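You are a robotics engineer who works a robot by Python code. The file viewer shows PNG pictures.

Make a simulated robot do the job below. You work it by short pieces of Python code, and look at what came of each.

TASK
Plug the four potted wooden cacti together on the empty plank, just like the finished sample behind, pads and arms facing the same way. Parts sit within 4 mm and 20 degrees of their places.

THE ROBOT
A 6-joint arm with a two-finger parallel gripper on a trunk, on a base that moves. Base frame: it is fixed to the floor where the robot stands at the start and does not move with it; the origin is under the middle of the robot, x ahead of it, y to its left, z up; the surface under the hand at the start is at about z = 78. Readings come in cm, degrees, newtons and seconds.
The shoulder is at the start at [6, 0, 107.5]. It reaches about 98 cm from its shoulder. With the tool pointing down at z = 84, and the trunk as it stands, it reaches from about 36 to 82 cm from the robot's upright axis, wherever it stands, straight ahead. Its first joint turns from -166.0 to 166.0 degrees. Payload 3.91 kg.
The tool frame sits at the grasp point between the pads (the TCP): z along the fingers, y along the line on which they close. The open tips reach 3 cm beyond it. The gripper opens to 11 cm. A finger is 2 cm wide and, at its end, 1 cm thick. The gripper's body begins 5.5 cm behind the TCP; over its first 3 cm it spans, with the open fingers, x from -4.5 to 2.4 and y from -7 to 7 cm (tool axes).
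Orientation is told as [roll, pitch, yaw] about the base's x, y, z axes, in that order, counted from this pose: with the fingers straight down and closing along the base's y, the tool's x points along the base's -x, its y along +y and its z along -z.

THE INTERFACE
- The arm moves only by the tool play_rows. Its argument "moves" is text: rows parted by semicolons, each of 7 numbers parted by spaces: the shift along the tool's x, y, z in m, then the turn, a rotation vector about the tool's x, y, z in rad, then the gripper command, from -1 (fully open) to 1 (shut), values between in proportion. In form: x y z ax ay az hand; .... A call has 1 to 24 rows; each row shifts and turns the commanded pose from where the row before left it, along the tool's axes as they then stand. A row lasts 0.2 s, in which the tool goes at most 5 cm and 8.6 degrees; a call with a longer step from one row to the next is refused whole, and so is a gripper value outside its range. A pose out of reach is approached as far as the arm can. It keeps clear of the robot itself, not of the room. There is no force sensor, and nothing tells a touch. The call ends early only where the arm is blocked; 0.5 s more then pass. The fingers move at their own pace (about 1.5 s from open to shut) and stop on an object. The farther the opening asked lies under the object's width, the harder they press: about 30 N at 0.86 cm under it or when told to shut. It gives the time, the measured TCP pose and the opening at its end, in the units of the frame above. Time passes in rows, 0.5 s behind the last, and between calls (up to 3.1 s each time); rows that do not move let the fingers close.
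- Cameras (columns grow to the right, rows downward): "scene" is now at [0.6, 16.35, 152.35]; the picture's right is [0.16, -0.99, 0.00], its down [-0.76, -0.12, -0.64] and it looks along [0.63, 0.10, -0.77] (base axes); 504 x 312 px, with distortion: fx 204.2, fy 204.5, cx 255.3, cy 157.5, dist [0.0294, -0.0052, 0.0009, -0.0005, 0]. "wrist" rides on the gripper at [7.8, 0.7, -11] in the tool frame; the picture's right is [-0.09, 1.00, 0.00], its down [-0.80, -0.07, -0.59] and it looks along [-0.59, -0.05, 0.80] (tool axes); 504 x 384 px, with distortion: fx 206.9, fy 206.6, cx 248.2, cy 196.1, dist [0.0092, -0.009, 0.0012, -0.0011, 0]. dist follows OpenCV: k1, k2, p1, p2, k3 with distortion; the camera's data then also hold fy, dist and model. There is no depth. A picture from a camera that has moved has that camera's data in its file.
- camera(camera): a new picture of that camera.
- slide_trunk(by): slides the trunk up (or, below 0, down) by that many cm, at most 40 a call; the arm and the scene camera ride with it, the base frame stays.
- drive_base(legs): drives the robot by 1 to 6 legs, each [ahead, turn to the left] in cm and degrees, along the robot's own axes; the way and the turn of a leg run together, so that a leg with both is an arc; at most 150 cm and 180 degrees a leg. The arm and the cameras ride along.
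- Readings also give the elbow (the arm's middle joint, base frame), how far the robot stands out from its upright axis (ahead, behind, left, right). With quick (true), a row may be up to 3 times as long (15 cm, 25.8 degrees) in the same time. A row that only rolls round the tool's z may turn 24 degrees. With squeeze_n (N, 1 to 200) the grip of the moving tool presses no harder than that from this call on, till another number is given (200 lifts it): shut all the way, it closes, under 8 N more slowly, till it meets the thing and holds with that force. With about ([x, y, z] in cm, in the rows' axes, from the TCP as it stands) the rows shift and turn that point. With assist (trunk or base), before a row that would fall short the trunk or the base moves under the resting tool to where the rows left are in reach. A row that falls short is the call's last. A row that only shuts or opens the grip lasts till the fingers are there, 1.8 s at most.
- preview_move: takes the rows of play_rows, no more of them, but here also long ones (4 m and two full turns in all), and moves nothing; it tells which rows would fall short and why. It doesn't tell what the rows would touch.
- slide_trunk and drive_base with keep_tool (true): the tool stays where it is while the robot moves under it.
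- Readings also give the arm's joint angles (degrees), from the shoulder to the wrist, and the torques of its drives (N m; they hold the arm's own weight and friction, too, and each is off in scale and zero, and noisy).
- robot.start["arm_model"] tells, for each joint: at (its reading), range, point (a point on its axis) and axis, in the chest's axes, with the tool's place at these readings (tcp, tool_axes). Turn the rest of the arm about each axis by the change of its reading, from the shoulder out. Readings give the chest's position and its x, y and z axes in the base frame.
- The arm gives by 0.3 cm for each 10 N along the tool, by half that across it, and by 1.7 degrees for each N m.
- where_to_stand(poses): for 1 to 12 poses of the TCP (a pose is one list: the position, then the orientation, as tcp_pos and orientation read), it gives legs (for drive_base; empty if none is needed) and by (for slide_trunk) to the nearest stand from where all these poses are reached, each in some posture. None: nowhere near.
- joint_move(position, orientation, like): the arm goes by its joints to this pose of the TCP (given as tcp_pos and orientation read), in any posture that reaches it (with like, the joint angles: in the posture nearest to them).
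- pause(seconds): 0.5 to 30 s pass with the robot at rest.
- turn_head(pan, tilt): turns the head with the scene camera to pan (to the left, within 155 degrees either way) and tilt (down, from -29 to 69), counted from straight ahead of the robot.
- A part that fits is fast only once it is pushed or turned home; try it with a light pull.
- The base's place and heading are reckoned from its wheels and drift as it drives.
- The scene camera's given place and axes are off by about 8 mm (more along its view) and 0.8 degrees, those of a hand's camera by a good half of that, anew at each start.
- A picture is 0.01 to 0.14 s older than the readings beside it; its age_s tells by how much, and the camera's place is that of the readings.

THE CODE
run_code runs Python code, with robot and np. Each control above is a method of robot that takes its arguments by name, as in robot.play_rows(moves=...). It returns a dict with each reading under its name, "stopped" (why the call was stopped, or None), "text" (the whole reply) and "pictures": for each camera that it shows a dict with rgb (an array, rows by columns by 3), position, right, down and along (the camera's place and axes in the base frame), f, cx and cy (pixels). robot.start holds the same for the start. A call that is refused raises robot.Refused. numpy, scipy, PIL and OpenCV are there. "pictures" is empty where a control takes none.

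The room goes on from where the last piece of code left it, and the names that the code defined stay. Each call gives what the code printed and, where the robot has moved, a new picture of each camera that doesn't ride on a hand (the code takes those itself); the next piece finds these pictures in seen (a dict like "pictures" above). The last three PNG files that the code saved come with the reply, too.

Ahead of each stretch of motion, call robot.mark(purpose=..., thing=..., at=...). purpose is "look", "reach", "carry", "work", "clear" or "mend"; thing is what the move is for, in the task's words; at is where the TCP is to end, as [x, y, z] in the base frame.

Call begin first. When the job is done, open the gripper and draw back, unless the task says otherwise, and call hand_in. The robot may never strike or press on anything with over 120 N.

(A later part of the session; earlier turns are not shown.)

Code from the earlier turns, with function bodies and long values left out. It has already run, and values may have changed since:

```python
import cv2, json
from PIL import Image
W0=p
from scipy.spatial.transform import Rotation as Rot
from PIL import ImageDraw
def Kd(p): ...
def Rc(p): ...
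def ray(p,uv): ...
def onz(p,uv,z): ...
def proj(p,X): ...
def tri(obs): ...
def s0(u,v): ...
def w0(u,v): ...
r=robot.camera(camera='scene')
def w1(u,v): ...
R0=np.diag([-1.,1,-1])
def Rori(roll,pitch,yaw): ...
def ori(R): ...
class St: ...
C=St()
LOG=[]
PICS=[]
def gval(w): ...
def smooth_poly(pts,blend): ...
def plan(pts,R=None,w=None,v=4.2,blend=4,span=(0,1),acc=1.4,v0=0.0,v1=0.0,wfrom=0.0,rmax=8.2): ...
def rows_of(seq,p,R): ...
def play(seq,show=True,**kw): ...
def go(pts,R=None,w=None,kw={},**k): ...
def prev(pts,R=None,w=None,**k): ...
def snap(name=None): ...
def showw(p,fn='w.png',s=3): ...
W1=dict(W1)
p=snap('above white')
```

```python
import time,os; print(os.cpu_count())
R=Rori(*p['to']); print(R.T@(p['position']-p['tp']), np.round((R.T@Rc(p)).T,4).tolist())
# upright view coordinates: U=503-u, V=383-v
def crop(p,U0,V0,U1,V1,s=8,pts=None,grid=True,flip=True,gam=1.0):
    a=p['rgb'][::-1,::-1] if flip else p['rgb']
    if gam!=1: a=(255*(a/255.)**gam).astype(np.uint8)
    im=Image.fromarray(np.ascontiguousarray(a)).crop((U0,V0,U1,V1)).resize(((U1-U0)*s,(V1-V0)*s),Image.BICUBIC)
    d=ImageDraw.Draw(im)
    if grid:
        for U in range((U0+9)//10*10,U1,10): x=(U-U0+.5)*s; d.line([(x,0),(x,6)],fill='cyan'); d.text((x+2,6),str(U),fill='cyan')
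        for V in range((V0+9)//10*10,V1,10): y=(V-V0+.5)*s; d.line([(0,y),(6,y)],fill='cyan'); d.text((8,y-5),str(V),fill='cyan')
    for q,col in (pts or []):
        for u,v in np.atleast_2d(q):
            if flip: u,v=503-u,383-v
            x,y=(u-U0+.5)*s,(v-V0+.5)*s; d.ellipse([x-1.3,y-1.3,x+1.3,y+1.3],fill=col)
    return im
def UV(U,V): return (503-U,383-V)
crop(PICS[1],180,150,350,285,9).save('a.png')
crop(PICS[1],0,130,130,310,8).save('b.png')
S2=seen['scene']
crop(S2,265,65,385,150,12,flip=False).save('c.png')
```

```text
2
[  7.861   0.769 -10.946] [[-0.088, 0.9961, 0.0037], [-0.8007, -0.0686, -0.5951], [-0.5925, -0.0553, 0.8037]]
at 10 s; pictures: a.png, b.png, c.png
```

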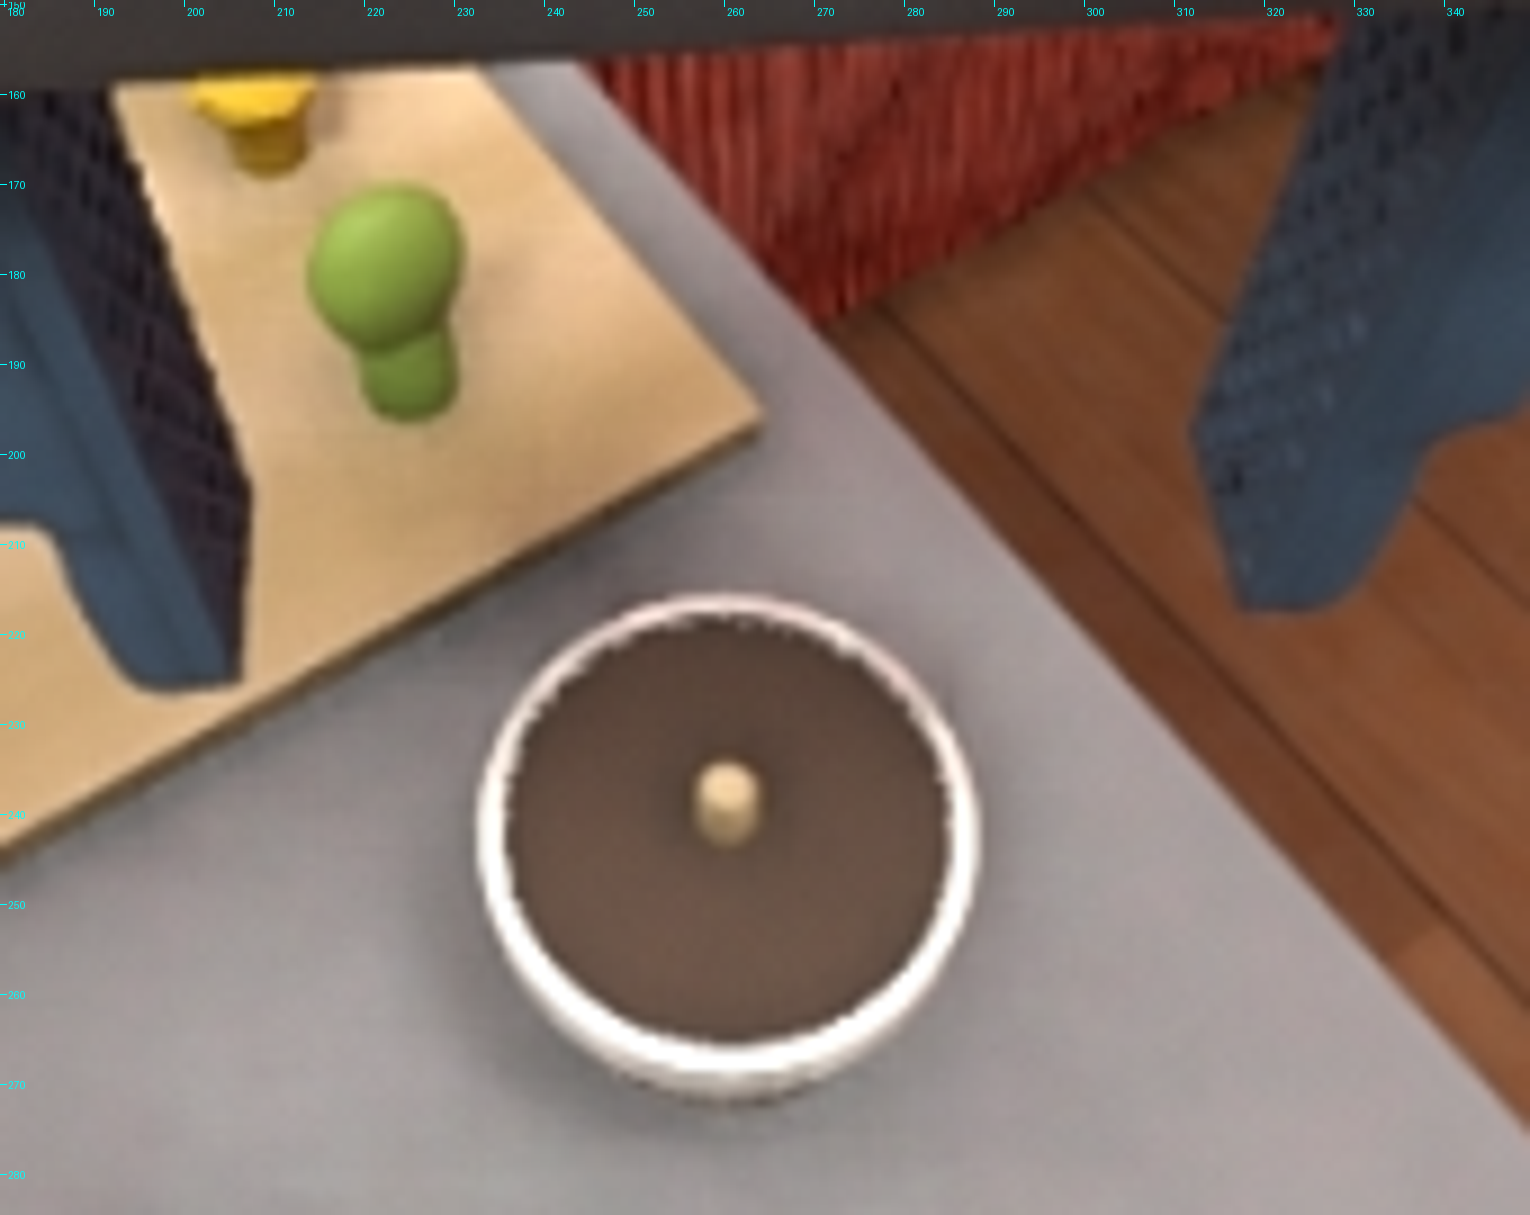

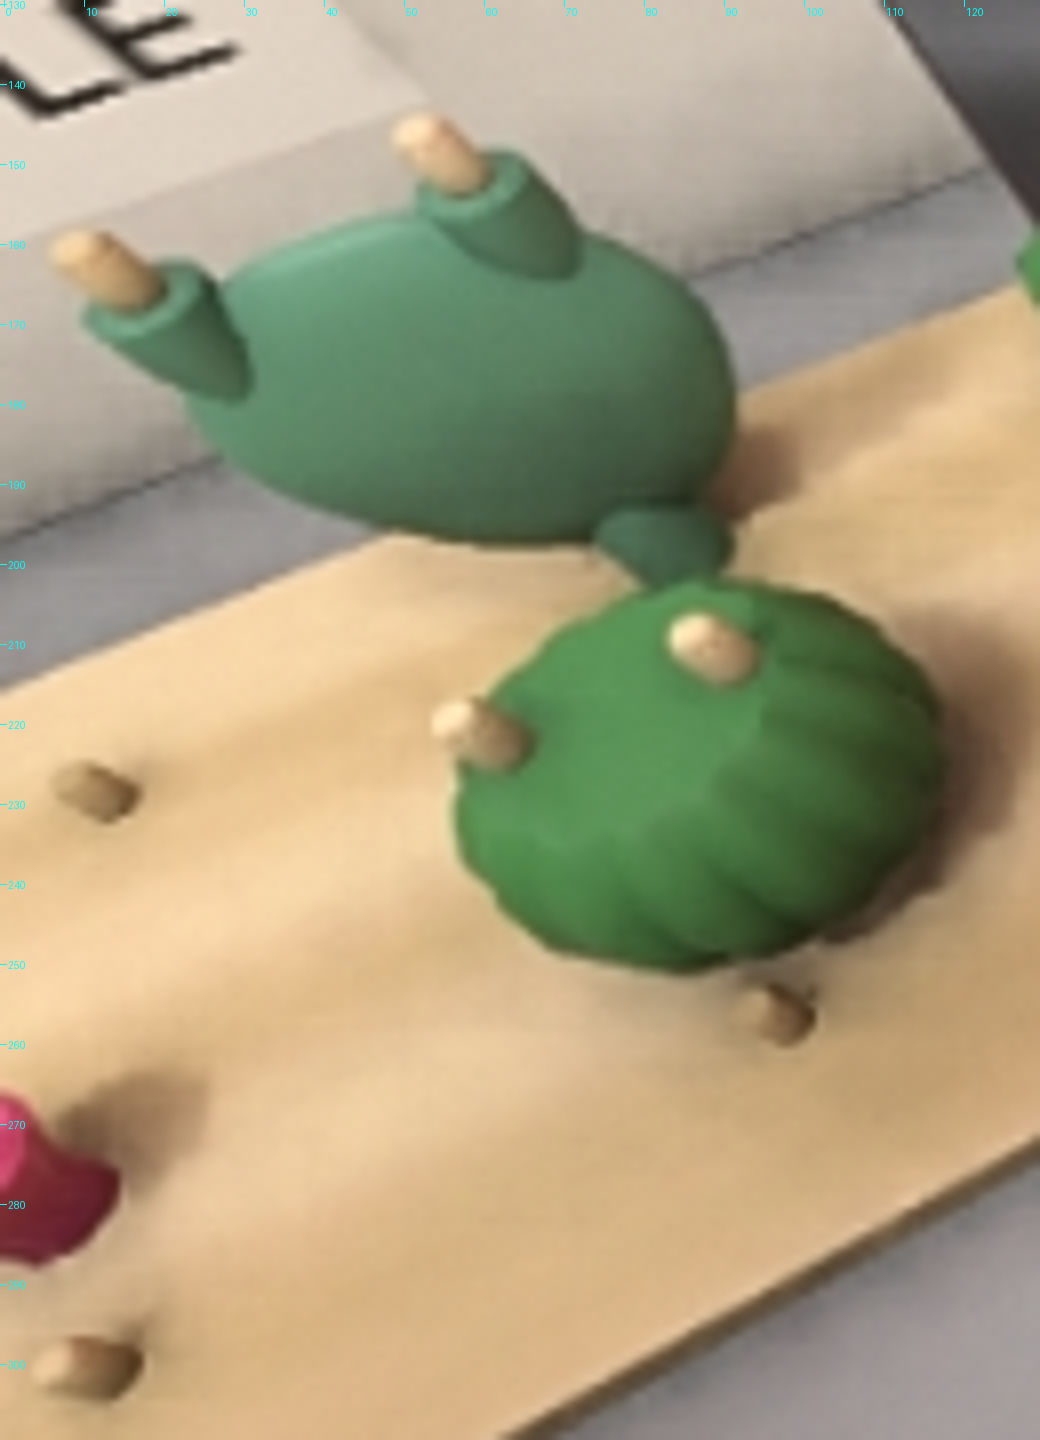

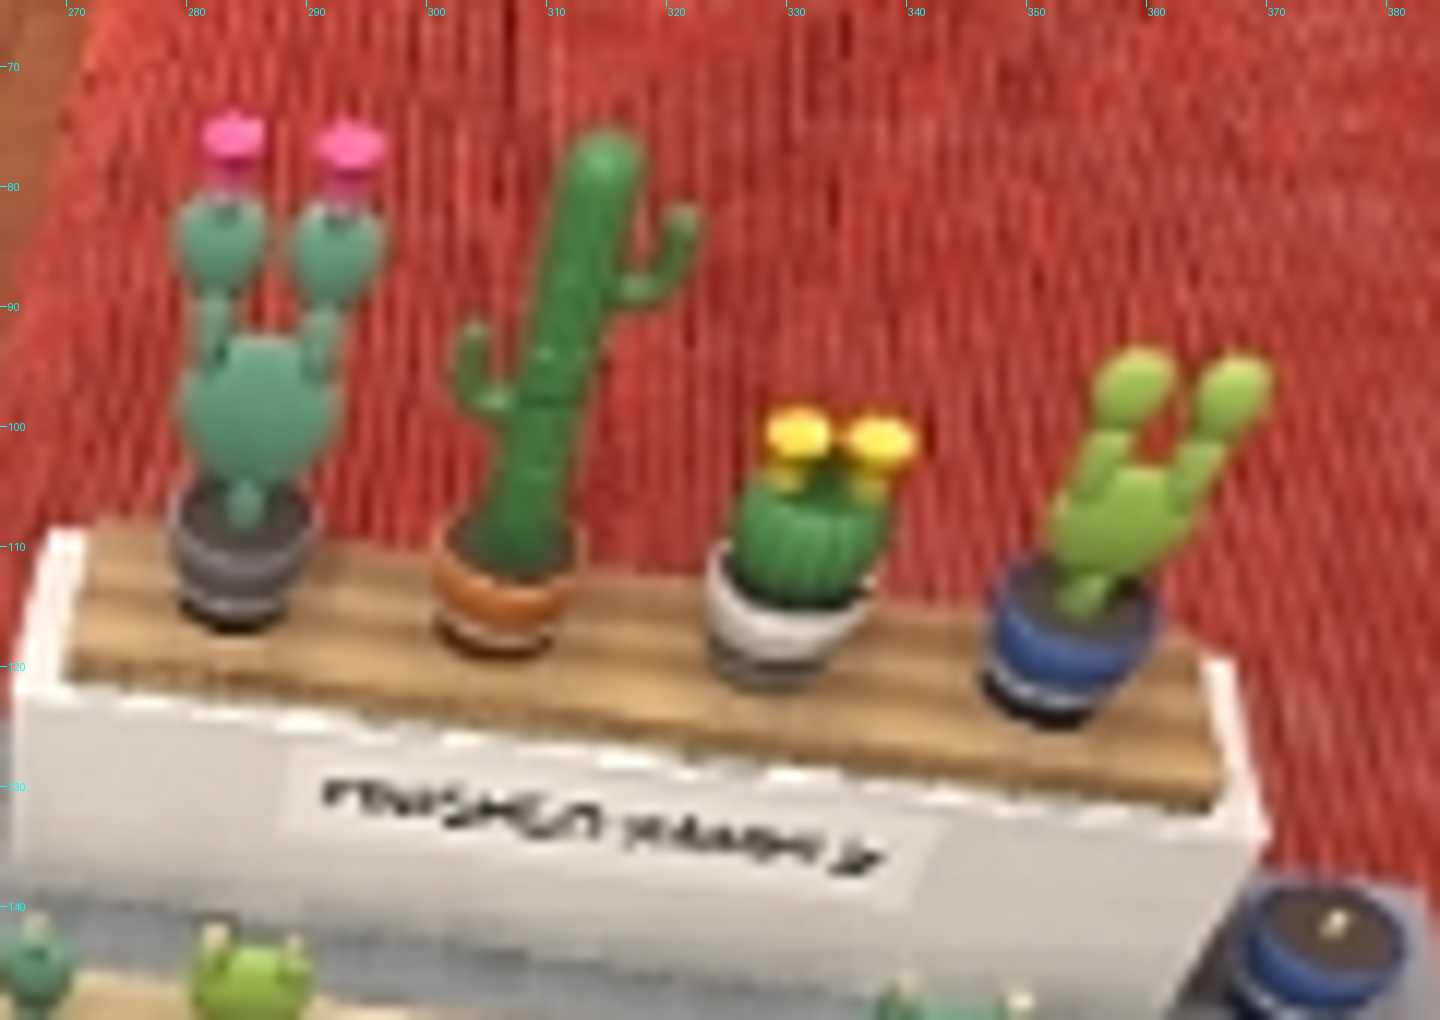

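```python
from scipy.optimize import least_squares
from scipy.ndimage import map_coordinates, gaussian_filter
import scipy.sparse as sp
KW,DW=Kd(PICS[0])
def pj(Xc):
    x=Xc[:,0]/Xc[:,2]; y=Xc[:,1]/Xc[:,2]; r2=x*x+y*y; k1,k2,p1,p2,_=DW
    f=1+k1*r2+k2*r2*r2
    return np.c_[KW[0,0]*(x*f+2*p1*x*y+p2*(r2+2*x*x))+KW[0,2],KW[1,1]*(y*f+p1*(r2+2*y*y)+2*p2*x*y)+KW[1,2]]
def unpj(uv):
    n=cv2.undistortPointsIter(np.array(uv,float).reshape(-1,1,2),KW,DW,None,None,(3,30,1e-9))[:,0]
    v=np.c_[n,np.ones(len(n))]; return v/np.linalg.norm(v,axis=1)[:,None]
def rvm(v): return Rot.from_rotvec(np.radians(v)).as_matrix()
def mrv(M): return np.degrees(Rot.from_matrix(M).as_rotvec())
def nominal():
    ts=[Rori(*p['to']).T@(p['position']-p['tp']) for p in PICS]; Rs=[Rori(*p['to']).T@Rc(p) for p in PICS]
    return np.mean(ts,0),Rot.from_matrix(np.array(Rs)).mean().as_matrix()
MT,MR=nominal(); MR0=MR.copy(); MT0=MT.copy()
def prior(p):
    Ra=Rori(*p['to']); Rb=Rc(p)@MR.T; R=Ra@rvm(0.5*mrv(Ra.T@Rb))
    tb=p['position']-R@MT
    return 0.5*(p['tp']+tb),R
HE=np.zeros(6)
def he(h=None):
    h=HE if h is None else h
    return MT0+h[:3], rvm(h[3:])@MR0
def tcp_of(p,d=None):
    d=p.get('d',np.zeros(6)) if d is None else d
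    if 'pr' not in p: p['pr']=prior(p)
    t,R=p['pr']; return t+d[:3],rvm(d[3:])@R
def cam_of(p,d=None,h=None):
    t,R=tcp_of(p,d); a,B=he(h); return t+R@a,R@B
def P(p,X,d=None,h=None):
    o,R=cam_of(p,d,h); return pj((np.atleast_2d(np.array(X,float))-o)@R)
def PT(X,h=None):
    o,R=he(h); return pj((np.atleast_2d(np.array(X,float))-o)@R)
def toUV(q): return np.array([503,383])-q
def rayW(p,U,V):
    o,R=cam_of(p); return o,R@unpj([UV(U,V)])[0]
def Z(p,U,V,z):
    o,v=rayW(p,U,V); return o+v*(z-o[2])/v[2]
def TRI(obs):
    A=np.zeros((3,3));b=np.zeros(3)
    for i,U,V in obs:
        o,v=rayW(PICS[i],U,V);M=np.eye(3)-np.outer(v,v);A+=M;b+=M@o
    X=np.linalg.solve(A,b); return X,np.array([toUV(P(PICS[i],X))[0]-[U,V] for i,U,V in obs]).round(1).tolist()
def t3(x,y): return ((x+.5)/3-.5,(y+.5)/3-.5)
o=8.47/2
print(toUV(PT([[1,o,3],[-1,o,3],[1,-o,3],[-1,-o,3]])))
print('measured',[(206.3,225.3),(207.6,204),(317,217.3),(311.8,197)])
for n,a,b in [('plankBR',(1071,959),(625,882)),('trayFR',(1213,826),(793,589)),('peg',(1221,935),(782,712)),('tp',(1009,776),(503,659)),('barrelR',(924,711),(261,629)),('barrelL',(879,709),(172,661)),('tealR',(915,592),(158,443))]:
    print(n,*TRI([(0,*t3(*a)),(1,*t3(*b))]))
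print(Z(PICS[1],*t3(1185,979),77.8))
```

```text
[[200.314 228.387]
 [202.032 205.119]
 [313.887 219.391]
 [307.533 197.359]]
measured [(206.3, 225.3), (207.6, 204), (317, 217.3), (311.8, 197)]
plankBR [56.314 -1.423 78.966] [[-0.1, 0.6], [-0.1, -1.0]]
trayFR [ 62.103 -14.076  77.842] [[-0.4, 0.4], [0.2, -0.7]]
peg [56.306 -8.195 82.618] [[-0.0, 0.0], [0.0, -0.0]]
tp [66.849 -1.968 78.434] [[-0.0, 0.1], [0.0, -0.1]]
barrelR [70.297  3.892 82.894] [[-0.3, 0.4], [0.2, -0.9]]
barrelL [70.89   6.638 82.812] [[-0.1, 0.1], [0.1, -0.3]]
tealR [76.922  3.393 86.644] [[-0.4, 0.4], [0.3, -1.0]]
[ 42.568 -13.659  77.8  ]
at 10 s; pictures: none, as the robot has not moved
```

```python
G={}; GS={}
def par(n,v,s): G[n]=np.array(v,float); GS[n]=(np.array(v,float),np.ones(len(v))*np.array(s,float))
def Rz(a): a=np.radians(a); return np.array([[np.cos(a),-np.sin(a),0],[np.sin(a),np.cos(a),0],[0,0,1]])
# rectangles: cx,cy,ztop,yaw,a(x half),b(y half)
par('plank',[54.2,20.0,78.9,-6.1,4.3,21.0],[2,2,1,3,1,2])
par('tray',[74.5,18.0,77.85,-6.1,9.0,33.0],[3,3,1,3,2,2])
par('table',[72,19,77.4,-6.1,26,35.5],[9,9,1,3,9,9])
par('rec',[0,0,10,2.3],[.3,.3,.3,.4])
par('pot',[2.42,2.72,81.8],[.3,.3,1])
par('white',[56.3,-8.2],1); par('grey',[58.5,49],2)
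par('ft',[1.0,3.0,0.0],[0.1,0.03,0.05])
def rectpt(r,u,v,dz=0): return r[:3]+np.c_[u*r[4],v*r[5],np.zeros(len(u))+dz]@Rz(r[3]).T
def recc(g,k): r=g['plank']; q=g['rec']; return r[:3]+Rz(r[3])@np.array([q[0],q[1]+(1.5-k)*q[2],0])
def circ(c,r,t): return np.array(c)+np.c_[r*np.cos(t),r*np.sin(t),0*t]
def feat(g,f,t):
    k=f[0]
    if k=='rect':
        e=f[2]; one=np.ones(len(t)); u,v={'F':(-one,t),'B':(one,t),'L':(t,one),'R':(t,-one)}[e]
        return rectpt(g[f[1]],u,v)
    if k=='rec': return circ(recc(g,f[1]),g['rec'][3],t)
    if k=='soil': return circ([*g[f[1]],g['pot'][2]],g['pot'][0],t)
    if k=='rim': return circ([*g[f[1]],g['pot'][2]],g['pot'][1],t)
    if k=='corner': return rectpt(g[f[1]],np.array([f[2]]),np.array([f[3]]))
    if k=='pt': return g[f[1]][None,:3]
    if k=='recc': return recc(g,f[1])[None]
    if k=='potc': return np.array([[*g[f[1]],g['pot'][2]]])
PTS=[]  # (pic,feat,U,V,sigma)
for i,f,a in [(0,('corner','plank',1,-1),(1071,959)),(0,('corner','plank',1,1),(319,982)),(0,('corner','tray',-1,-1),(1213,826)),(0,('corner','tray',-1,1),(179,858)),(0,('corner','tray',1,1),(288,633)),
  (1,('corner','plank',1,-1),(625,882)),(1,('corner','tray',-1,-1),(793,587)),(1,('corner','table',-1,-1),(1185,979)),(0,('recc',0),(401,1077)),(0,('recc',1),(596,1071)),(0,('recc',2),(789,1064)),(0,('recc',3),(981,1058)),(0,('corner','table',1,1),(340,497))]:
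    PTS.append((i,f,*t3(*a),0.8))
for n,a,b in [('wpeg',(1221,935),(782,712)),('tp1',(1009,776),(503,659)),('barR',(924,711),(261,629)),('barL',(879,709),(172,661)),('tealR',(915,592),(158,443)),('tealL',(854,595),(32,488)),('tp2',(764,782),(32,901)),('tp3',(760,656),(35,686))]:
    X,_=TRI([(0,*t3(*a)),(1,*t3(*b))]); par(n,X,3); PTS.append((0,('pt',n),*t3(*a),0.8)); PTS.append((1,('pt',n),*t3(*b),1.0))
PTS.append((0,('potc','grey'),*t3(99,1033),2)); PTS.append((1,('potc','white'),260.3,241.5,1))
FT=[(8.47,1,1,206.3,225.3),(8.47,-1,1,207.6,204),(8.47,1,-1,317,217.3),(8.47,-1,-1,311.8,197)]
EDG={}  # pic -> list of (feat,t,meas,normal)
def res_pic(i,g,d,h):
    p=PICS[i]; o,R=cam_of(p,d,h); out=[d[:3]/0.05,d[3:]/0.1]
    for j,f,U,V,s in PTS:
        if j==i: out.append((pj((feat(g,f,None)-o)@R)[0]-UV(U,V))/s)
    for f,t,m,n in EDG.get(i,[]):
        e=np.sum((pj((feat(g,f,t)-o)@R)-m)*n,1)/0.25
        out.append(np.sign(e)*np.sqrt(np.log1p(e*e))*min(1,np.sqrt(8/len(t))))
    return np.concatenate(out)
def res_glob(g,h):
    out=[h[:3]/0.4,h[3:]/0.6]+[(g[n]-GS[n][0])/GS[n][1] for n in g]
    for w,sx,sy,U,V in FT: q=g['ft']; out.append((PT([sx*q[0],sy*(w/2+q[2]),q[1]],h)[0]-UV(U,V))/0.7)
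    return np.concatenate(out)
def BA(idx=None,it=6,verbose=True):
    global HE
    idx=[i for i in range(len(PICS)) if i in EDG or any(q[0]==i for q in PTS)] if idx is None else idx
    names=list(G); off=np.cumsum([6]+[len(G[n]) for n in names]); ng=off[-1]
    def unpack(x): return x[:6],{n:x[off[k]:off[k+1]] for k,n in enumerate(names)}
    x=np.r_[HE,np.concatenate([G[n] for n in names])]; D={i:PICS[i].get('d',np.zeros(6)).copy() for i in idx}
    for _ in range(it):
        N=ng+6*len(idx); H=np.zeros((N,N)); b=np.zeros(N); cost=0; eps=1e-4
        def acc(fn,x0,cols):
            r=fn(x0); J=np.array([(fn(x0+eps*np.eye(len(x0))[k])-r)/eps for k in range(len(x0))]).T
            H[np.ix_(cols,cols)]+=J.T@J; b[cols]+=J.T@r; return r@r
        cost+=acc(lambda y:res_glob(unpack(y)[1],y[:6]),x,np.arange(ng))
        for k,i in enumerate(idx):
            used=set(['plank','rec','pot'])|{e[0][1] for e in EDG.get(i,[])}|{q[1][1] for q in PTS if q[0]==i}
            gi=np.r_[np.arange(6),np.concatenate([np.arange(off[a],off[a+1]) for a,n in enumerate(names) if n in used])]
            def fn(y):
                xx=x.copy(); xx[gi]=y[:-6]; h,g=unpack(xx); return res_pic(i,g,y[-6:],h)
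            cost+=acc(fn,np.r_[x[gi],D[i]],np.r_[gi,ng+6*k+np.arange(6)])
        dx=-np.linalg.solve(H,b); x=x+dx[:ng]
        for k,i in enumerate(idx): D[i]=D[i]+dx[ng+6*k:ng+6*k+6]
    HE,g=unpack(x); G.update({n:v.copy() for n,v in g.items()})
    for i in idx: PICS[i]['d']=D[i]
    sd=np.sqrt(np.diag(np.linalg.inv(H)))
    if verbose:
        print('cost',round(cost,1),'HE',HE,'sd',sd[:6])
        for k,n in enumerate(names):
            if verbose==2 or n in('plank','tray','table','rec','pot','white','grey','blue','orange','ft'): print(' ',n,G[n],sd[off[k]:off[k+1]])
BA(verbose=2)
for p in PICS: print(p['d'])
```

```text
cost 6.1 HE [ 0.172  0.288 -0.108 -0.164  0.013 -0.348] sd [0.133 0.104 0.162 0.266 0.362 0.306]
  plank [54.218 20.33  79.073 -5.715  4.197 20.985] [0.344 0.194 0.397 0.326 0.296 0.171]
  tray [73.436 18.474 78.125 -5.5    8.177 32.924] [0.391 0.269 0.508 0.322 0.168 0.406]
  table [71.231 18.687 77.386 -6.061 25.129 35.076] [0.481 0.317 0.994 2.91  1.9   1.479]
  rec [ 0.009  0.089 10.029  2.3  ] [0.285 0.109 0.102 0.4  ]
  pot [ 2.42   2.72  81.835] [0.3   0.3   0.865]
  white [56.298 -7.73 ] [0.276 0.269]
  grey [59.112 49.713] [0.396 0.835]
  ft [ 0.936  3.001 -0.021] [0.031 0.03  0.043]
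  wpeg [56.33  -7.726 82.826] [0.176 0.211 0.502]
  tp1 [66.802 -1.462 78.65 ] [0.27  0.167 0.404]
  barR [70.19   4.403 83.092] [0.249 0.158 0.298]
  barL [70.783  7.126 83.022] [0.249 0.167 0.294]
  tealR [76.782  3.94  86.831] [0.278 0.172 0.275]
  tealL [77.242  7.801 86.682] [0.277 0.179 0.277]
  tp2 [68.43  14.872 78.637] [0.26  0.202 0.335]
  tp3 [77.829 13.966 78.612] [0.347 0.229 0.358]
[-0.001  0.003 -0.002  0.005  0.     0.004]
[ 0.001 -0.006  0.    -0.002 -0.003 -0.009]
at 10 s; pictures: none, as the robot has not moved
```

```python
BODY=np.array([(56,-5),(49,25),(104,117),(104,152),(117,167),(130,167),(405,152),(425,143),(435,112),(432,100),(491,18),(488,-5)],float)
def gmask(p,grow=3):
    m=np.zeros((384,504),np.uint8); cv2.fillPoly(m,[np.round(toUV(BODY)).astype(np.int32)],1)
    w=p['open']/2
    for s in(1,-1):
        for (x,y0,y1,z0,z1) in[(1.0,0,1.05,0.3,3.0),(1.1,0,2.0,-5.5,0.8)]:
            B=np.array([[a*x,s*(w+b),c] for a in(1,-1) for b in(y0,y1) for c in(z0,z1)])
            cv2.fillConvexPoly(m,cv2.convexHull(np.round(PT(B)).astype(np.int32)),1)
    if 'xm' in p: m|=p['xm']
    return cv2.dilate(m,np.ones((2*grow+1,2*grow+1),np.uint8)) if grow else m
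def lin(p):
    if 'lin' not in p: p['lin']=p['rgb'].astype(np.float32)
    return p['lin']
def samp(p,q):
    a=lin(p); return np.stack([map_coordinates(a[...,c],[q[...,1],q[...,0]],order=3,mode='nearest') for c in range(3)],-1)
def search(p,u,n,rng=2.0,thr=12,pol=0,col=None):
    s=np.arange(-rng-1.0,rng+1.001,0.125); tg=np.c_[-n[:,1],n[:,0]]
    q=u[:,None,None,:]+s[None,:,None,None]*n[:,None,None,:]+np.array([-.8,0,.8])[None,None,:,None]*tg[:,None,None,:]
    c=samp(p,q).mean(2); gr=(c[:,8:]-c[:,:-8]); sg=s[4:-4]
    if col is not None: m=np.maximum(gr@np.array(col,float),0)
    elif pol: m=np.maximum(-pol*gr.mean(2),0)*1.7
    else: m=np.linalg.norm(gr,axis=2)
    k=np.argmax(m*np.exp(-0.5*(sg/(rng*1.3))**2),1); ar=np.arange(len(u))
    for _ in range(4):
        k=np.clip(k,1,len(sg)-2); k=k+np.argmax(np.stack([m[ar,k-1],m[ar,k],m[ar,k+1]]),0)-1
    k=np.clip(k,1,len(sg)-2); a,b,cc=m[ar,k-1],m[ar,k],m[ar,k+1]
    off=sg[k]+0.125*np.clip(0.5*(a-cc)/np.minimum(a-2*b+cc,-1e-6),-1,1)
    ok=(b>thr)&(np.abs(off)<rng)
    ci=c[ar,np.clip(k+4-12,0,len(s)-1)]; co=c[ar,np.clip(k+4+12,0,len(s)-1)]
    return u+off[:,None]*n,ok,ci,co
def inview(p,u,m=None,b=4):
    m=gmask(p) if m is None else m
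    ok=(u[:,0]>b)&(u[:,0]<503-b)&(u[:,1]>b)&(u[:,1]<383-b)
    ui=np.clip(np.round(np.nan_to_num(u)),0,[503,383]).astype(int); return ok&(m[ui[:,1],ui[:,0]]==0)
def woodish(c): return (c[:,0]>c[:,1])&(c[:,1]>c[:,2]+8)&(c[:,1]>0.55*c[:,0])&(c[:,2]>0.25*c[:,0])
def greyish(c): return (c.max(1)-c.min(1))<0.22*c.max(1)
def edges(i,pots=(),recs=(0,1,2,3),rng=2.0):
    p=PICS[i]; o,R=cam_of(p); m=gmask(p); out=[]
    F=[]
    for r,th in(('plank',1.5),('tray',0.5),('table',2.5)):
        for e,nv in(('F',(-1,0)),('B',(1,0)),('L',(0,1)),('R',(0,-1))):
            if r=='table' and e=='B': continue
            F.append((('rect',r,e),np.linspace(-.96,.96,90 if e in'FB' else 30),Rz(G[r][3])@np.array([*nv,0]),th))
    for k in recs: F.append((('rec',k),np.linspace(0,2*np.pi,40,endpoint=False),None,0))
    for k in pots:
        F.append((('soil',k),np.linspace(0,2*np.pi,40,endpoint=False),None,0)); F.append((('rim',k),np.linspace(0,2*np.pi,40,endpoint=False),None,0))
    for f,t,nv,th in F:
        X=feat(G,f,t); Xc=(X-o)@R; ok=(Xc[:,2]>3)&(np.hypot(Xc[:,0],Xc[:,1])<1.7*Xc[:,2])
        if ok.sum()<3: continue
        t=t[ok];X=X[ok]; u=P(p,X); tg=P(p,feat(G,f,t+1e-3))-u; tg/=np.linalg.norm(tg,axis=1)[:,None]; n=np.c_[tg[:,1],-tg[:,0]]
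        N=np.tile(nv,(len(t),1)) if nv is not None else np.c_[np.cos(t),np.sin(t),0*t]
        n*=np.sign(np.sum((P(p,X+0.05*N)-u)*n,1))[:,None]; ok=inview(p,u,m)
        side=np.sum((o-X)*N,1)>0
        if f[0]=='rect':
            wd=np.sum((P(p,X-[0,0,th])-u)*n,1); ok&=(wd<0.3)|(wd>3)
        if f[0]=='rec': ok&=side|(np.sum((P(p,X-[0,0,.4])-u)*n,1)<-2.5)
        if f[0]=='rim': ok&=~side
        if ok.sum()<3: continue
        t,u,n,side=t[ok],u[ok],n[ok],side[ok]
        if f[0]=='rect' and f[1]!='table' and not side.any(): q,ok,ci,co=search(p,u,n,rng,col=[-.8,-.35,.5])
        elif f[0]=='rect' and f[1]!='table': q,ok,ci,co=search(p,u,n,rng,pol=1)
        elif f[0] in('rec',): q,ok,ci,co=search(p,u,n,rng,pol=-1,thr=10)
        elif f[0]=='soil': q,ok,ci,co=search(p,u,n,min(rng,1.5),pol=-1 if f[1]=='white' else 0)
        else: q,ok,ci,co=search(p,u,n,min(rng,1.5) if f[0]=='rim' else rng)
        if f[0]=='rect': ok&= greyish(ci) if f[1]=='table' else woodish(ci)&(greyish(co)|side)
        if f[0]=='rec': ok&=woodish(ci)&woodish(co)
        if ok.sum()>=3: out.append((f,t[ok],q[ok],n[ok]))
    EDG[i]=out
def estat(i):
    p=PICS[i]; print(i,p['d'],' '.join('%s:%d/%.2f/%.2f'%(''.join(map(str,f[(f[0]=='rect'):])),len(t),np.median(e),np.std(e)) for f,t,m,n in EDG[i] for e in[np.sum((m-P(p,feat(G,f,t)))*n,1)]))
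def eshow(i,fn):
    p=PICS[i]; crop(p,0,0,504,384,3,pts=[(m,'red') for f,t,m,n in EDG[i]]+[(P(p,feat(G,f,t)),'cyan') for f,t,m,n in EDG[i]]).save(fn)
for rg in(3,2,1.5):
    edges(0,['white','grey'],rng=rg); edges(1,['white'],rng=rg); BA(verbose=rg==1.5)
estat(0);estat(1);eshow(0,'a.png');eshow(1,'b.png')
```

```text
cost 77.5 HE [ 0.159  0.236 -0.068 -0.264 -0.023 -0.498] sd [0.09  0.052 0.146 0.13  0.117 0.181]
  plank [54.301 20.488 78.839 -5.466  4.238 21.116] [0.301 0.084 0.213 0.174 0.285 0.071]
  tray [73.659 18.627 77.881 -5.493  8.238 33.247] [0.152 0.114 0.252 0.187 0.053 0.159]
  table [71.363 18.823 77.175 -5.552 25.551 35.156] [0.199 0.115 0.281 0.181 0.213 0.194]
  rec [ 0.009  0.006 10.052  2.275] [0.284 0.02  0.03  0.014]
  pot [ 2.536  2.534 81.836] [0.013 0.015 0.206]
  white [56.433 -7.853] [0.091 0.091]
  grey [59.184 49.924] [0.172 0.177]
  ft [ 0.933  3.    -0.03 ] [0.031 0.03  0.041]
0 [ 0.013  0.019 -0.023 -0.01   0.027 -0.017] plankB:83/0.01/0.15 plankL:23/0.05/0.12 plankR:27/-0.01/0.07 trayB:42/0.04/0.12 trayL:29/0.03/0.08 trayR:27/0.08/0.08 tableL:22/0.03/0.09 tableR:20/-0.02/0.06 rec0:19/-0.03/0.07 rec1:17/0.01/0.11 rec3:18/0.02/0.09 soilwhite:40/-0.11/0.09 rimwhite:21/-0.09/0.10 soilgrey:40/0.06/0.14 rimgrey:21/0.09/0.14
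1 [-0.012 -0.02   0.024 -0.    -0.039  0.025] plankB:25/0.02/0.06 trayB:12/1.03/0.08 trayR:13/-0.04/0.03 tableR:15/-0.00/0.07 rec3:9/-0.02/0.19 soilwhite:40/0.03/0.16 rimwhite:24/0.05/0.19
at 10 s; pictures: a.png, b.png
```

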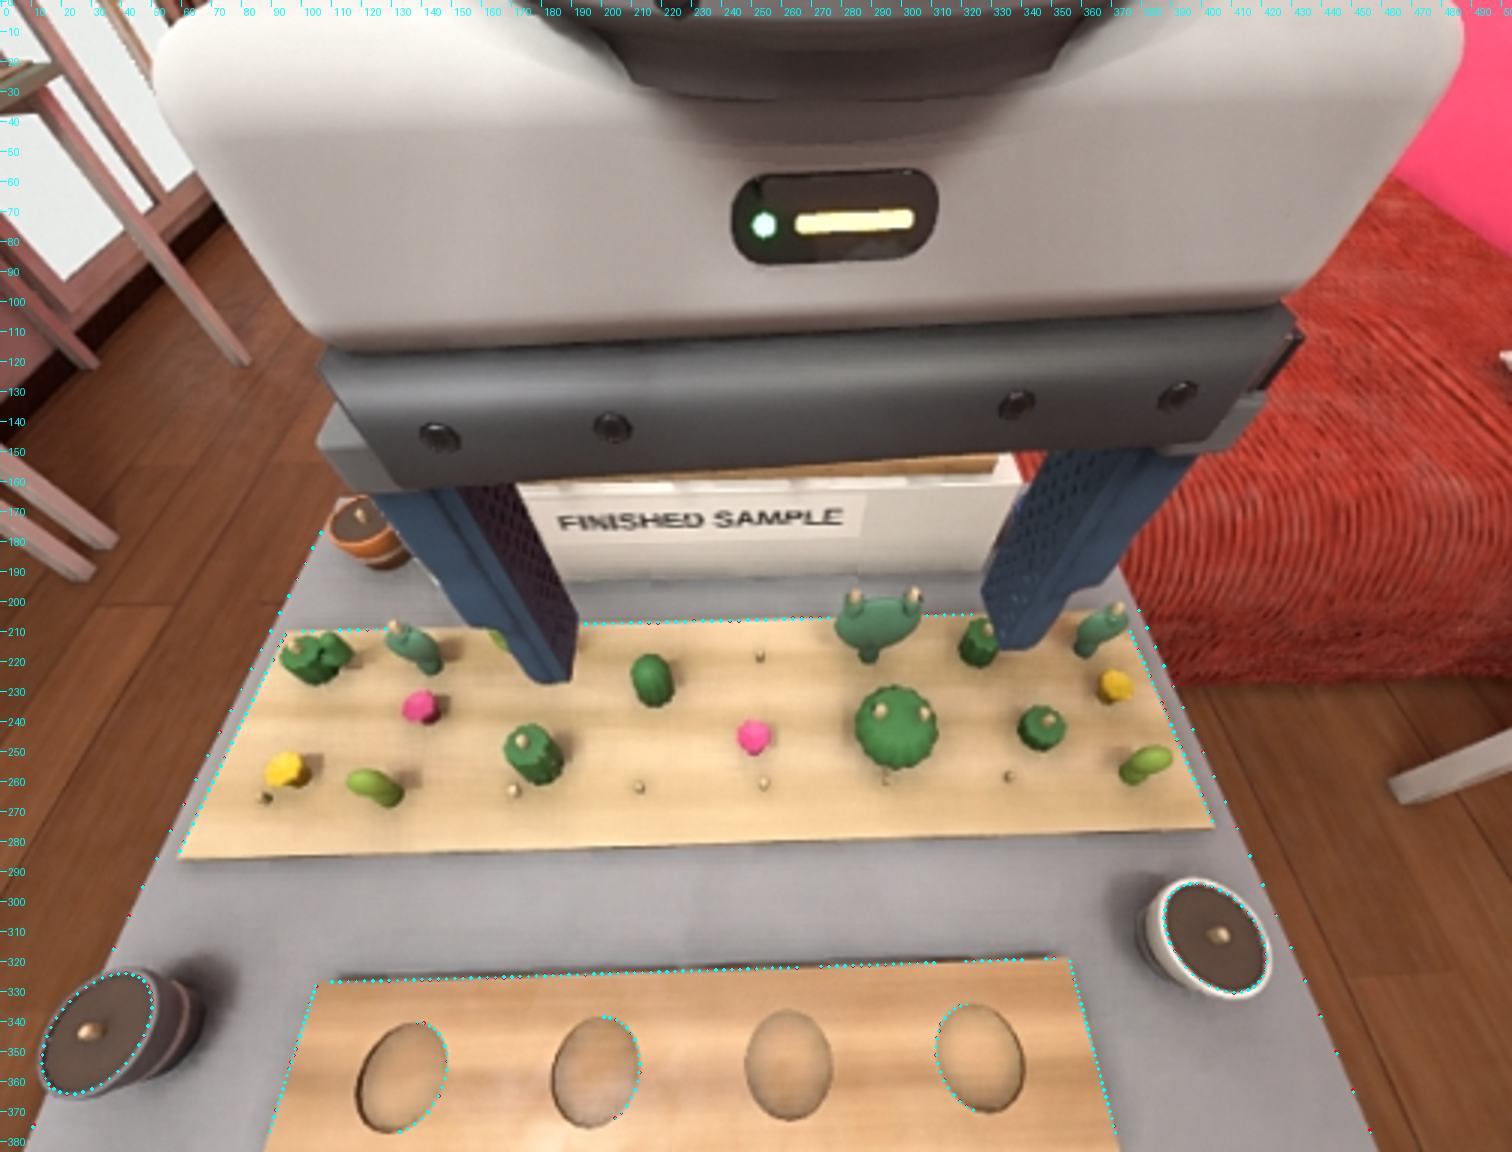

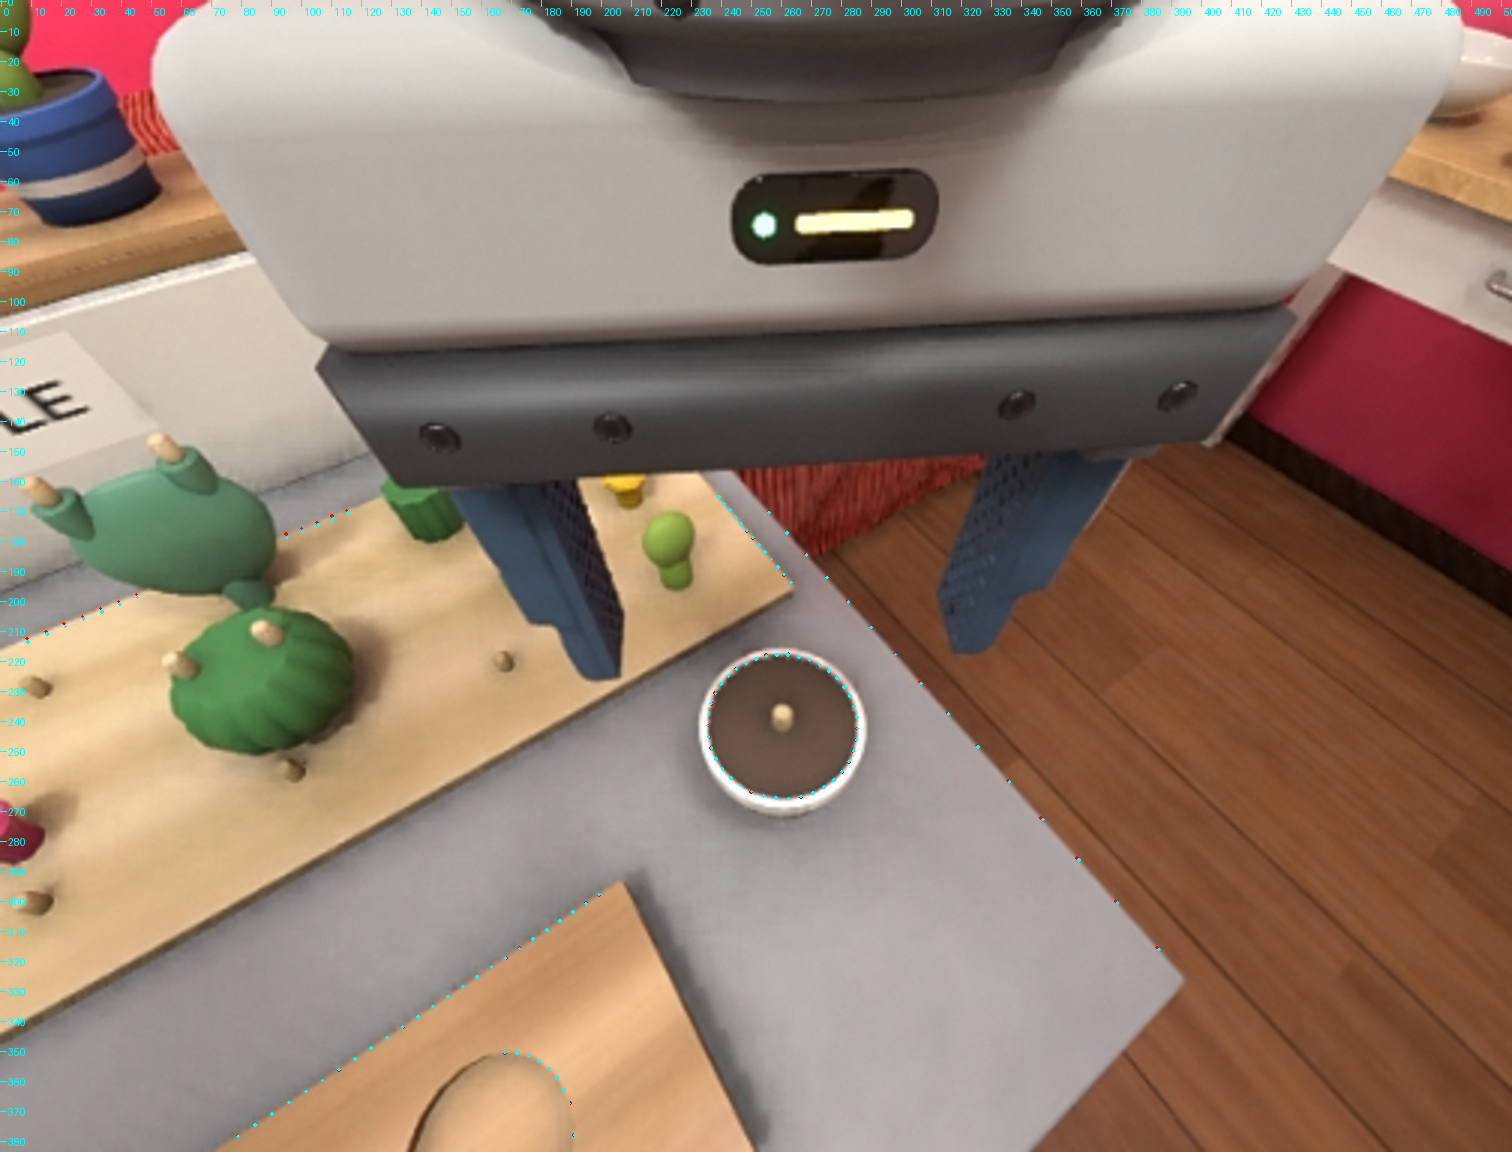

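```python
G['pot'][1]=2.8
SIG=[0.25]
def res_pic(i,g,d,h):
    p=PICS[i]; o,R=cam_of(p,d,h); out=[d[:3]/0.05,d[3:]/0.1]
    for j,f,U,V,s in PTS:
        if j==i: out.append((pj((feat(g,f,None)-o)@R)[0]-UV(U,V))/s)
    for f,t,m,n in EDG.get(i,[]):
        e=np.sum((pj((feat(g,f,t)-o)@R)-m)*n,1); c=SIG[0]
        out.append(np.sign(e)*np.sqrt(np.log1p((e/c)**2))*c/0.25*min(1,np.sqrt(8/len(t))))
    return np.concatenate(out)
for rg,c in((2,2),(1.5,1),(1.5,.4)):
    SIG[0]=c; edges(0,['white','grey'],rng=rg); edges(1,['white'],rng=rg); BA(verbose=c<.5)
estat(0);estat(1)
def offs(p=None):
    p=PICS[-1] if p is None else p
    t,R=tcp_of(p); return t-p['cp'],mrv(R@p['cR'].T)
print(offs(PICS[0]),offs(PICS[1]))
tgt=np.r_[G['white'],G['pot'][2]+1.0]-offs()[0]
go([tgt],None,7.0,acc=1.0)
p=snap('at white'); showw(p)
```

```text
cost 144.2 HE [ 0.176  0.24  -0.107 -0.271  0.004 -0.478] sd [0.09  0.047 0.146 0.113 0.111 0.176]
  plank [54.272 20.479 78.965 -5.485  4.226 21.083] [0.301 0.083 0.212 0.169 0.285 0.07 ]
  tray [73.49  18.607 78.223 -5.517  8.202 33.029] [0.144 0.104 0.226 0.183 0.051 0.129]
  table [71.229 18.803 77.532 -5.561 25.387 34.915] [0.197 0.108 0.274 0.176 0.205 0.184]
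  rec [ 0.008  0.004 10.038  2.273] [0.284 0.019 0.03  0.013]
  pot [ 2.519  2.752 82.026] [0.013 0.018 0.205]
  white [56.368 -7.764] [0.091 0.091]
  grey [59.153 49.751] [0.17  0.163]
  ft [ 0.936  3.001 -0.021] [0.031 0.03  0.041]
0 [ 0.006  0.     0.001 -0.006  0.012 -0.021] plankB:82/0.02/0.14 plankL:23/0.05/0.12 plankR:27/0.01/0.07 trayB:42/0.02/0.12 trayL:29/0.02/0.09 trayR:27/0.06/0.08 tableL:22/0.02/0.08 tableR:20/0.00/0.06 rec0:19/-0.03/0.07 rec1:17/0.00/0.11 rec3:18/0.02/0.09 soilwhite:40/-0.06/0.14 rimwhite:17/-1.22/0.57 soilgrey:40/0.18/0.38 rimgrey:17/-1.09/0.56
1 [-0.004 -0.002 -0.003  0.006 -0.021  0.026] plankB:25/0.00/0.06 trayB:11/-0.01/0.08 trayR:13/-0.03/0.04 tableF:8/0.01/0.05 tableR:15/0.01/0.06 rec3:9/0.00/0.20 soilwhite:40/-0.02/0.16 rimwhite:21/0.11/0.16
(array([-0.003,  0.051,  0.042]), array([-0.139,  0.027,  0.063])) (array([ 0.126,  0.08 , -0.123]), array([-0.275,  0.042,  0.222]))
t 12.0 cmd [56.241 -7.844 83.15 ] [  0.   0. -35.] | err [ 0.129 -0.226 -0.11 ] [-0.4  0.   0.2] open 7.01 tq [-0.19, -13.92, 0.63, -3.15, -0.02, 0.18, 0.1] chz 107.54
pic 2 at white
at 12 s; pictures: scene, w.png
```

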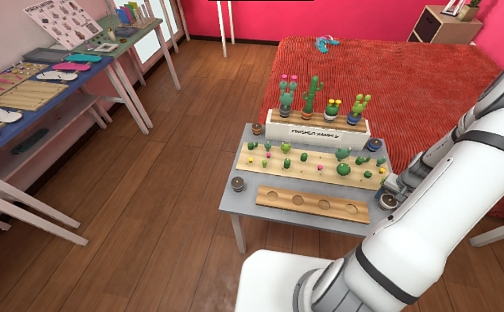

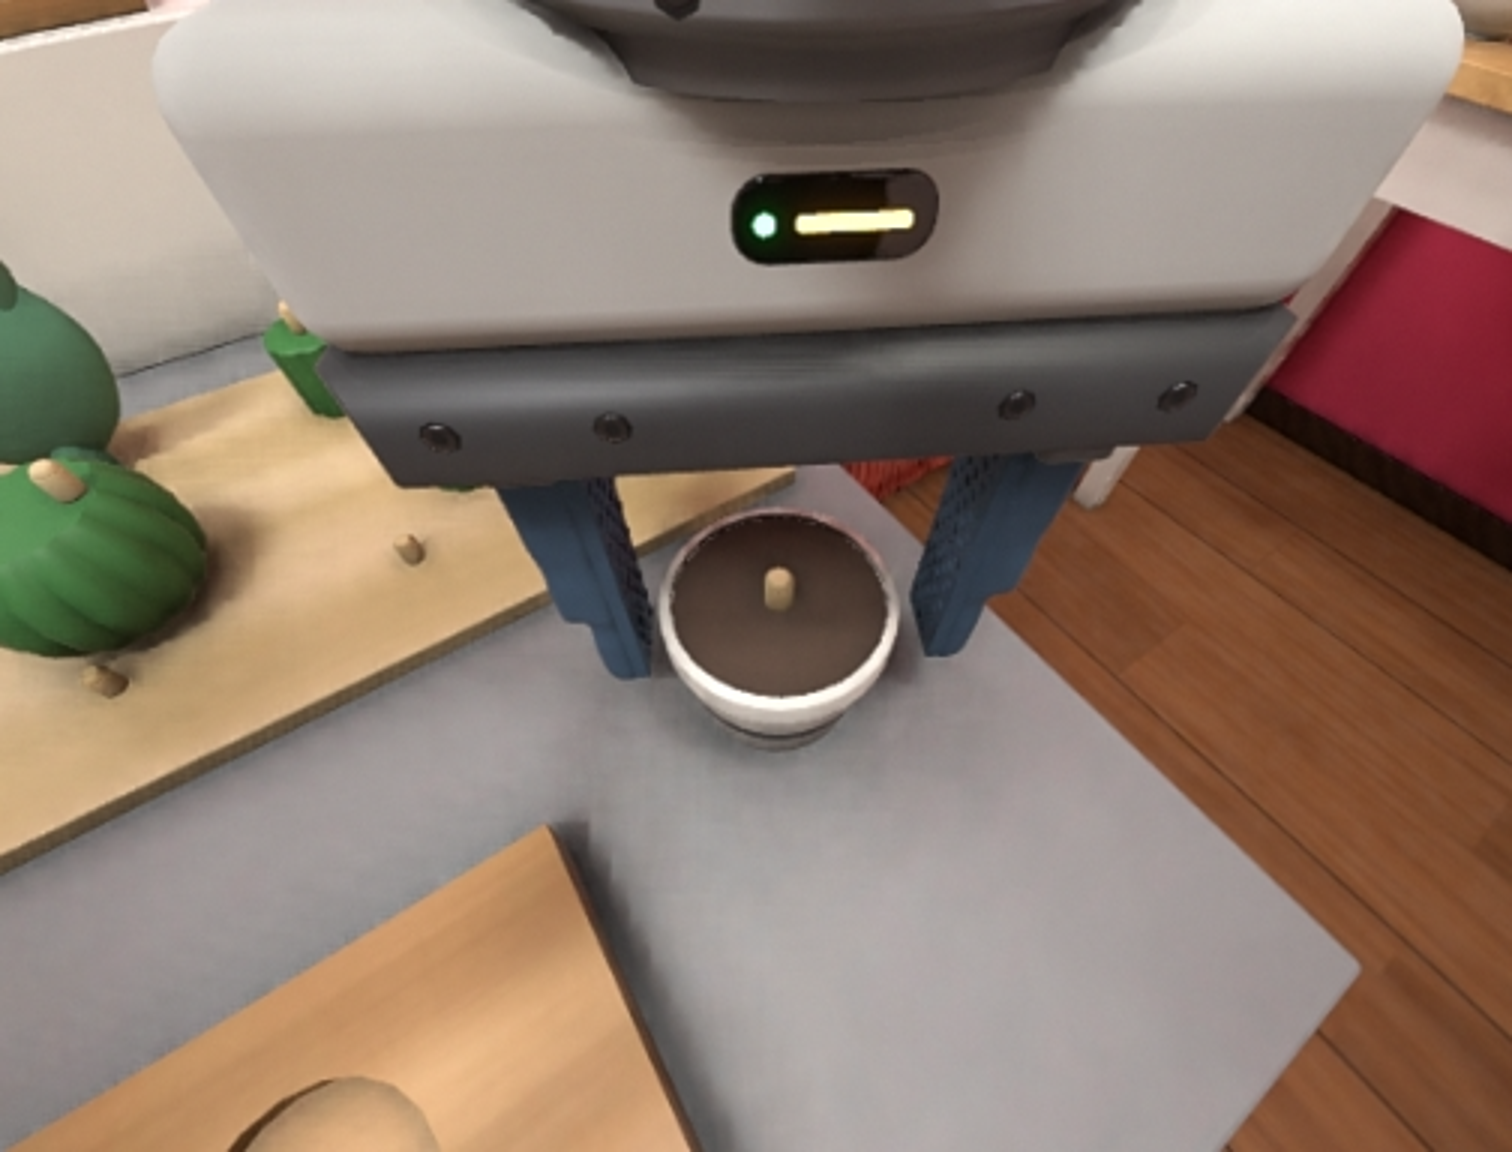

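```python
_edges=edges
def edges(i,pots=(),recs=(0,1,2,3),rng=2.0):
    _edges(i,pots,recs,rng); EDG[i]=[e for e in EDG[i] if e[0][0]!='rim']
def locpose(i):
    p=PICS[i]; p['d']=least_squares(lambda d:res_pic(i,G,d,HE),p.get('d',np.zeros(6))+1e-4,x_scale=.1,diff_step=None,method='lm').x
def loc(i,pots=(),recs=(0,1,2,3),ba=False,verbose=True):
    p=PICS[i]; p['pots']=pots; p['recs']=recs
    for rg,c in((4,2),(2.5,1),(1.5,.4)):
        SIG[0]=c; edges(i,pots,recs,rg)
        BA(it=2,verbose=verbose and c<.5) if ba else locpose(i)
    if verbose: estat(i); print('  real-cmd',*offs(p))
edges(0,['white','grey']); edges(1,['white']); PICS[0].update(pots=['white','grey'],recs=(0,1,2,3)); PICS[1].update(pots=['white'],recs=(0,1,2,3))
loc(2,['white'],ba=True)
for i in range(3): estat(i); print(offs(PICS[i]))
t,R=tcp_of(PICS[2]); print('pot in tool',R.T@(np.r_[G['white'],G['pot'][2]]-t))
crop(PICS[2],190,140,340,270,10,pts=[(P(PICS[2],circ([*G['white'],G['pot'][2]],2.8,np.linspace(0,6.28,60))),'red'),(P(PICS[2],circ([*G['white'],G['table'][2]],2.1,np.linspace(0,6.28,60))),'cyan')]).save('a.png')
```

```text
cost 60.1 HE [ 0.167  0.266 -0.11  -0.188  0.035 -0.449] sd [0.086 0.043 0.143 0.095 0.098 0.161]
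  plank [54.279 20.45  78.958 -5.512  4.228 21.073] [0.3   0.073 0.178 0.154 0.285 0.048]
  tray [73.485 18.557 78.138 -5.483  8.265 33.079] [0.124 0.093 0.186 0.164 0.026 0.089]
  table [71.262 18.761 77.338 -5.585 25.502 35.051] [0.183 0.094 0.212 0.166 0.178 0.127]
  rec [ 0.011  0.011 10.04   2.277] [0.284 0.017 0.023 0.01 ]
  pot [ 2.53   2.72  82.014] [0.01  0.3   0.174]
  white [56.373 -7.82 ] [0.08  0.075]
  grey [59.18  49.748] [0.164 0.13 ]
  ft [ 0.935  3.001 -0.021] [0.031 0.03  0.04 ]
2 [-0.001  0.028 -0.027  0.031  0.01   0.017] plankB:21/0.00/0.07 plankR:23/-0.02/0.08 trayF:20/0.02/0.09 trayB:7/0.08/0.12 tableF:6/0.00/0.03 tableR:7/-0.04/0.05 rec3:8/0.02/0.05 soilwhite:40/0.09/0.26
  real-cmd [ 0.118 -0.216 -0.104] [-0.258  0.133  0.223]
0 [ 0.006  0.004 -0.014  0.015 -0.028 -0.023] plankB:82/0.01/0.14 plankL:23/0.05/0.12 plankR:27/0.02/0.07 trayB:42/-0.03/0.12 trayL:29/0.04/0.10 trayR:27/0.05/0.08 tableL:21/0.02/0.08 tableR:20/0.03/0.06 rec0:19/-0.01/0.08 rec1:17/-0.03/0.11 rec3:18/0.02/0.09 soilwhite:40/-0.12/0.11 soilgrey:39/0.03/0.12
(array([-0.003,  0.054,  0.027]), array([-0.118, -0.013,  0.06 ]))
1 [-0.003 -0.032  0.04  -0.024  0.017  0.011] plankB:25/0.01/0.06 trayB:11/0.00/0.08 trayR:13/-0.01/0.04 tableF:8/0.00/0.05 tableR:15/0.02/0.05 rec3:9/-0.03/0.20 soilwhite:40/-0.06/0.15
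(array([ 0.127,  0.05 , -0.081]), array([-0.304,  0.08 ,  0.208]))
2 [-0.001  0.028 -0.027  0.031  0.01   0.017] plankB:21/0.00/0.07 plankR:23/-0.02/0.08 trayF:20/0.02/0.09 trayB:7/0.08/0.12 tableF:6/0.00/0.03 tableR:7/-0.04/0.05 rec3:8/0.02/0.05 soilwhite:40/0.09/0.26
(array([ 0.118, -0.216, -0.104]), array([-0.258,  0.133,  0.223]))
pot in tool [0.126 0.21  1.03 ]
at 12 s; pictures: a.png
```

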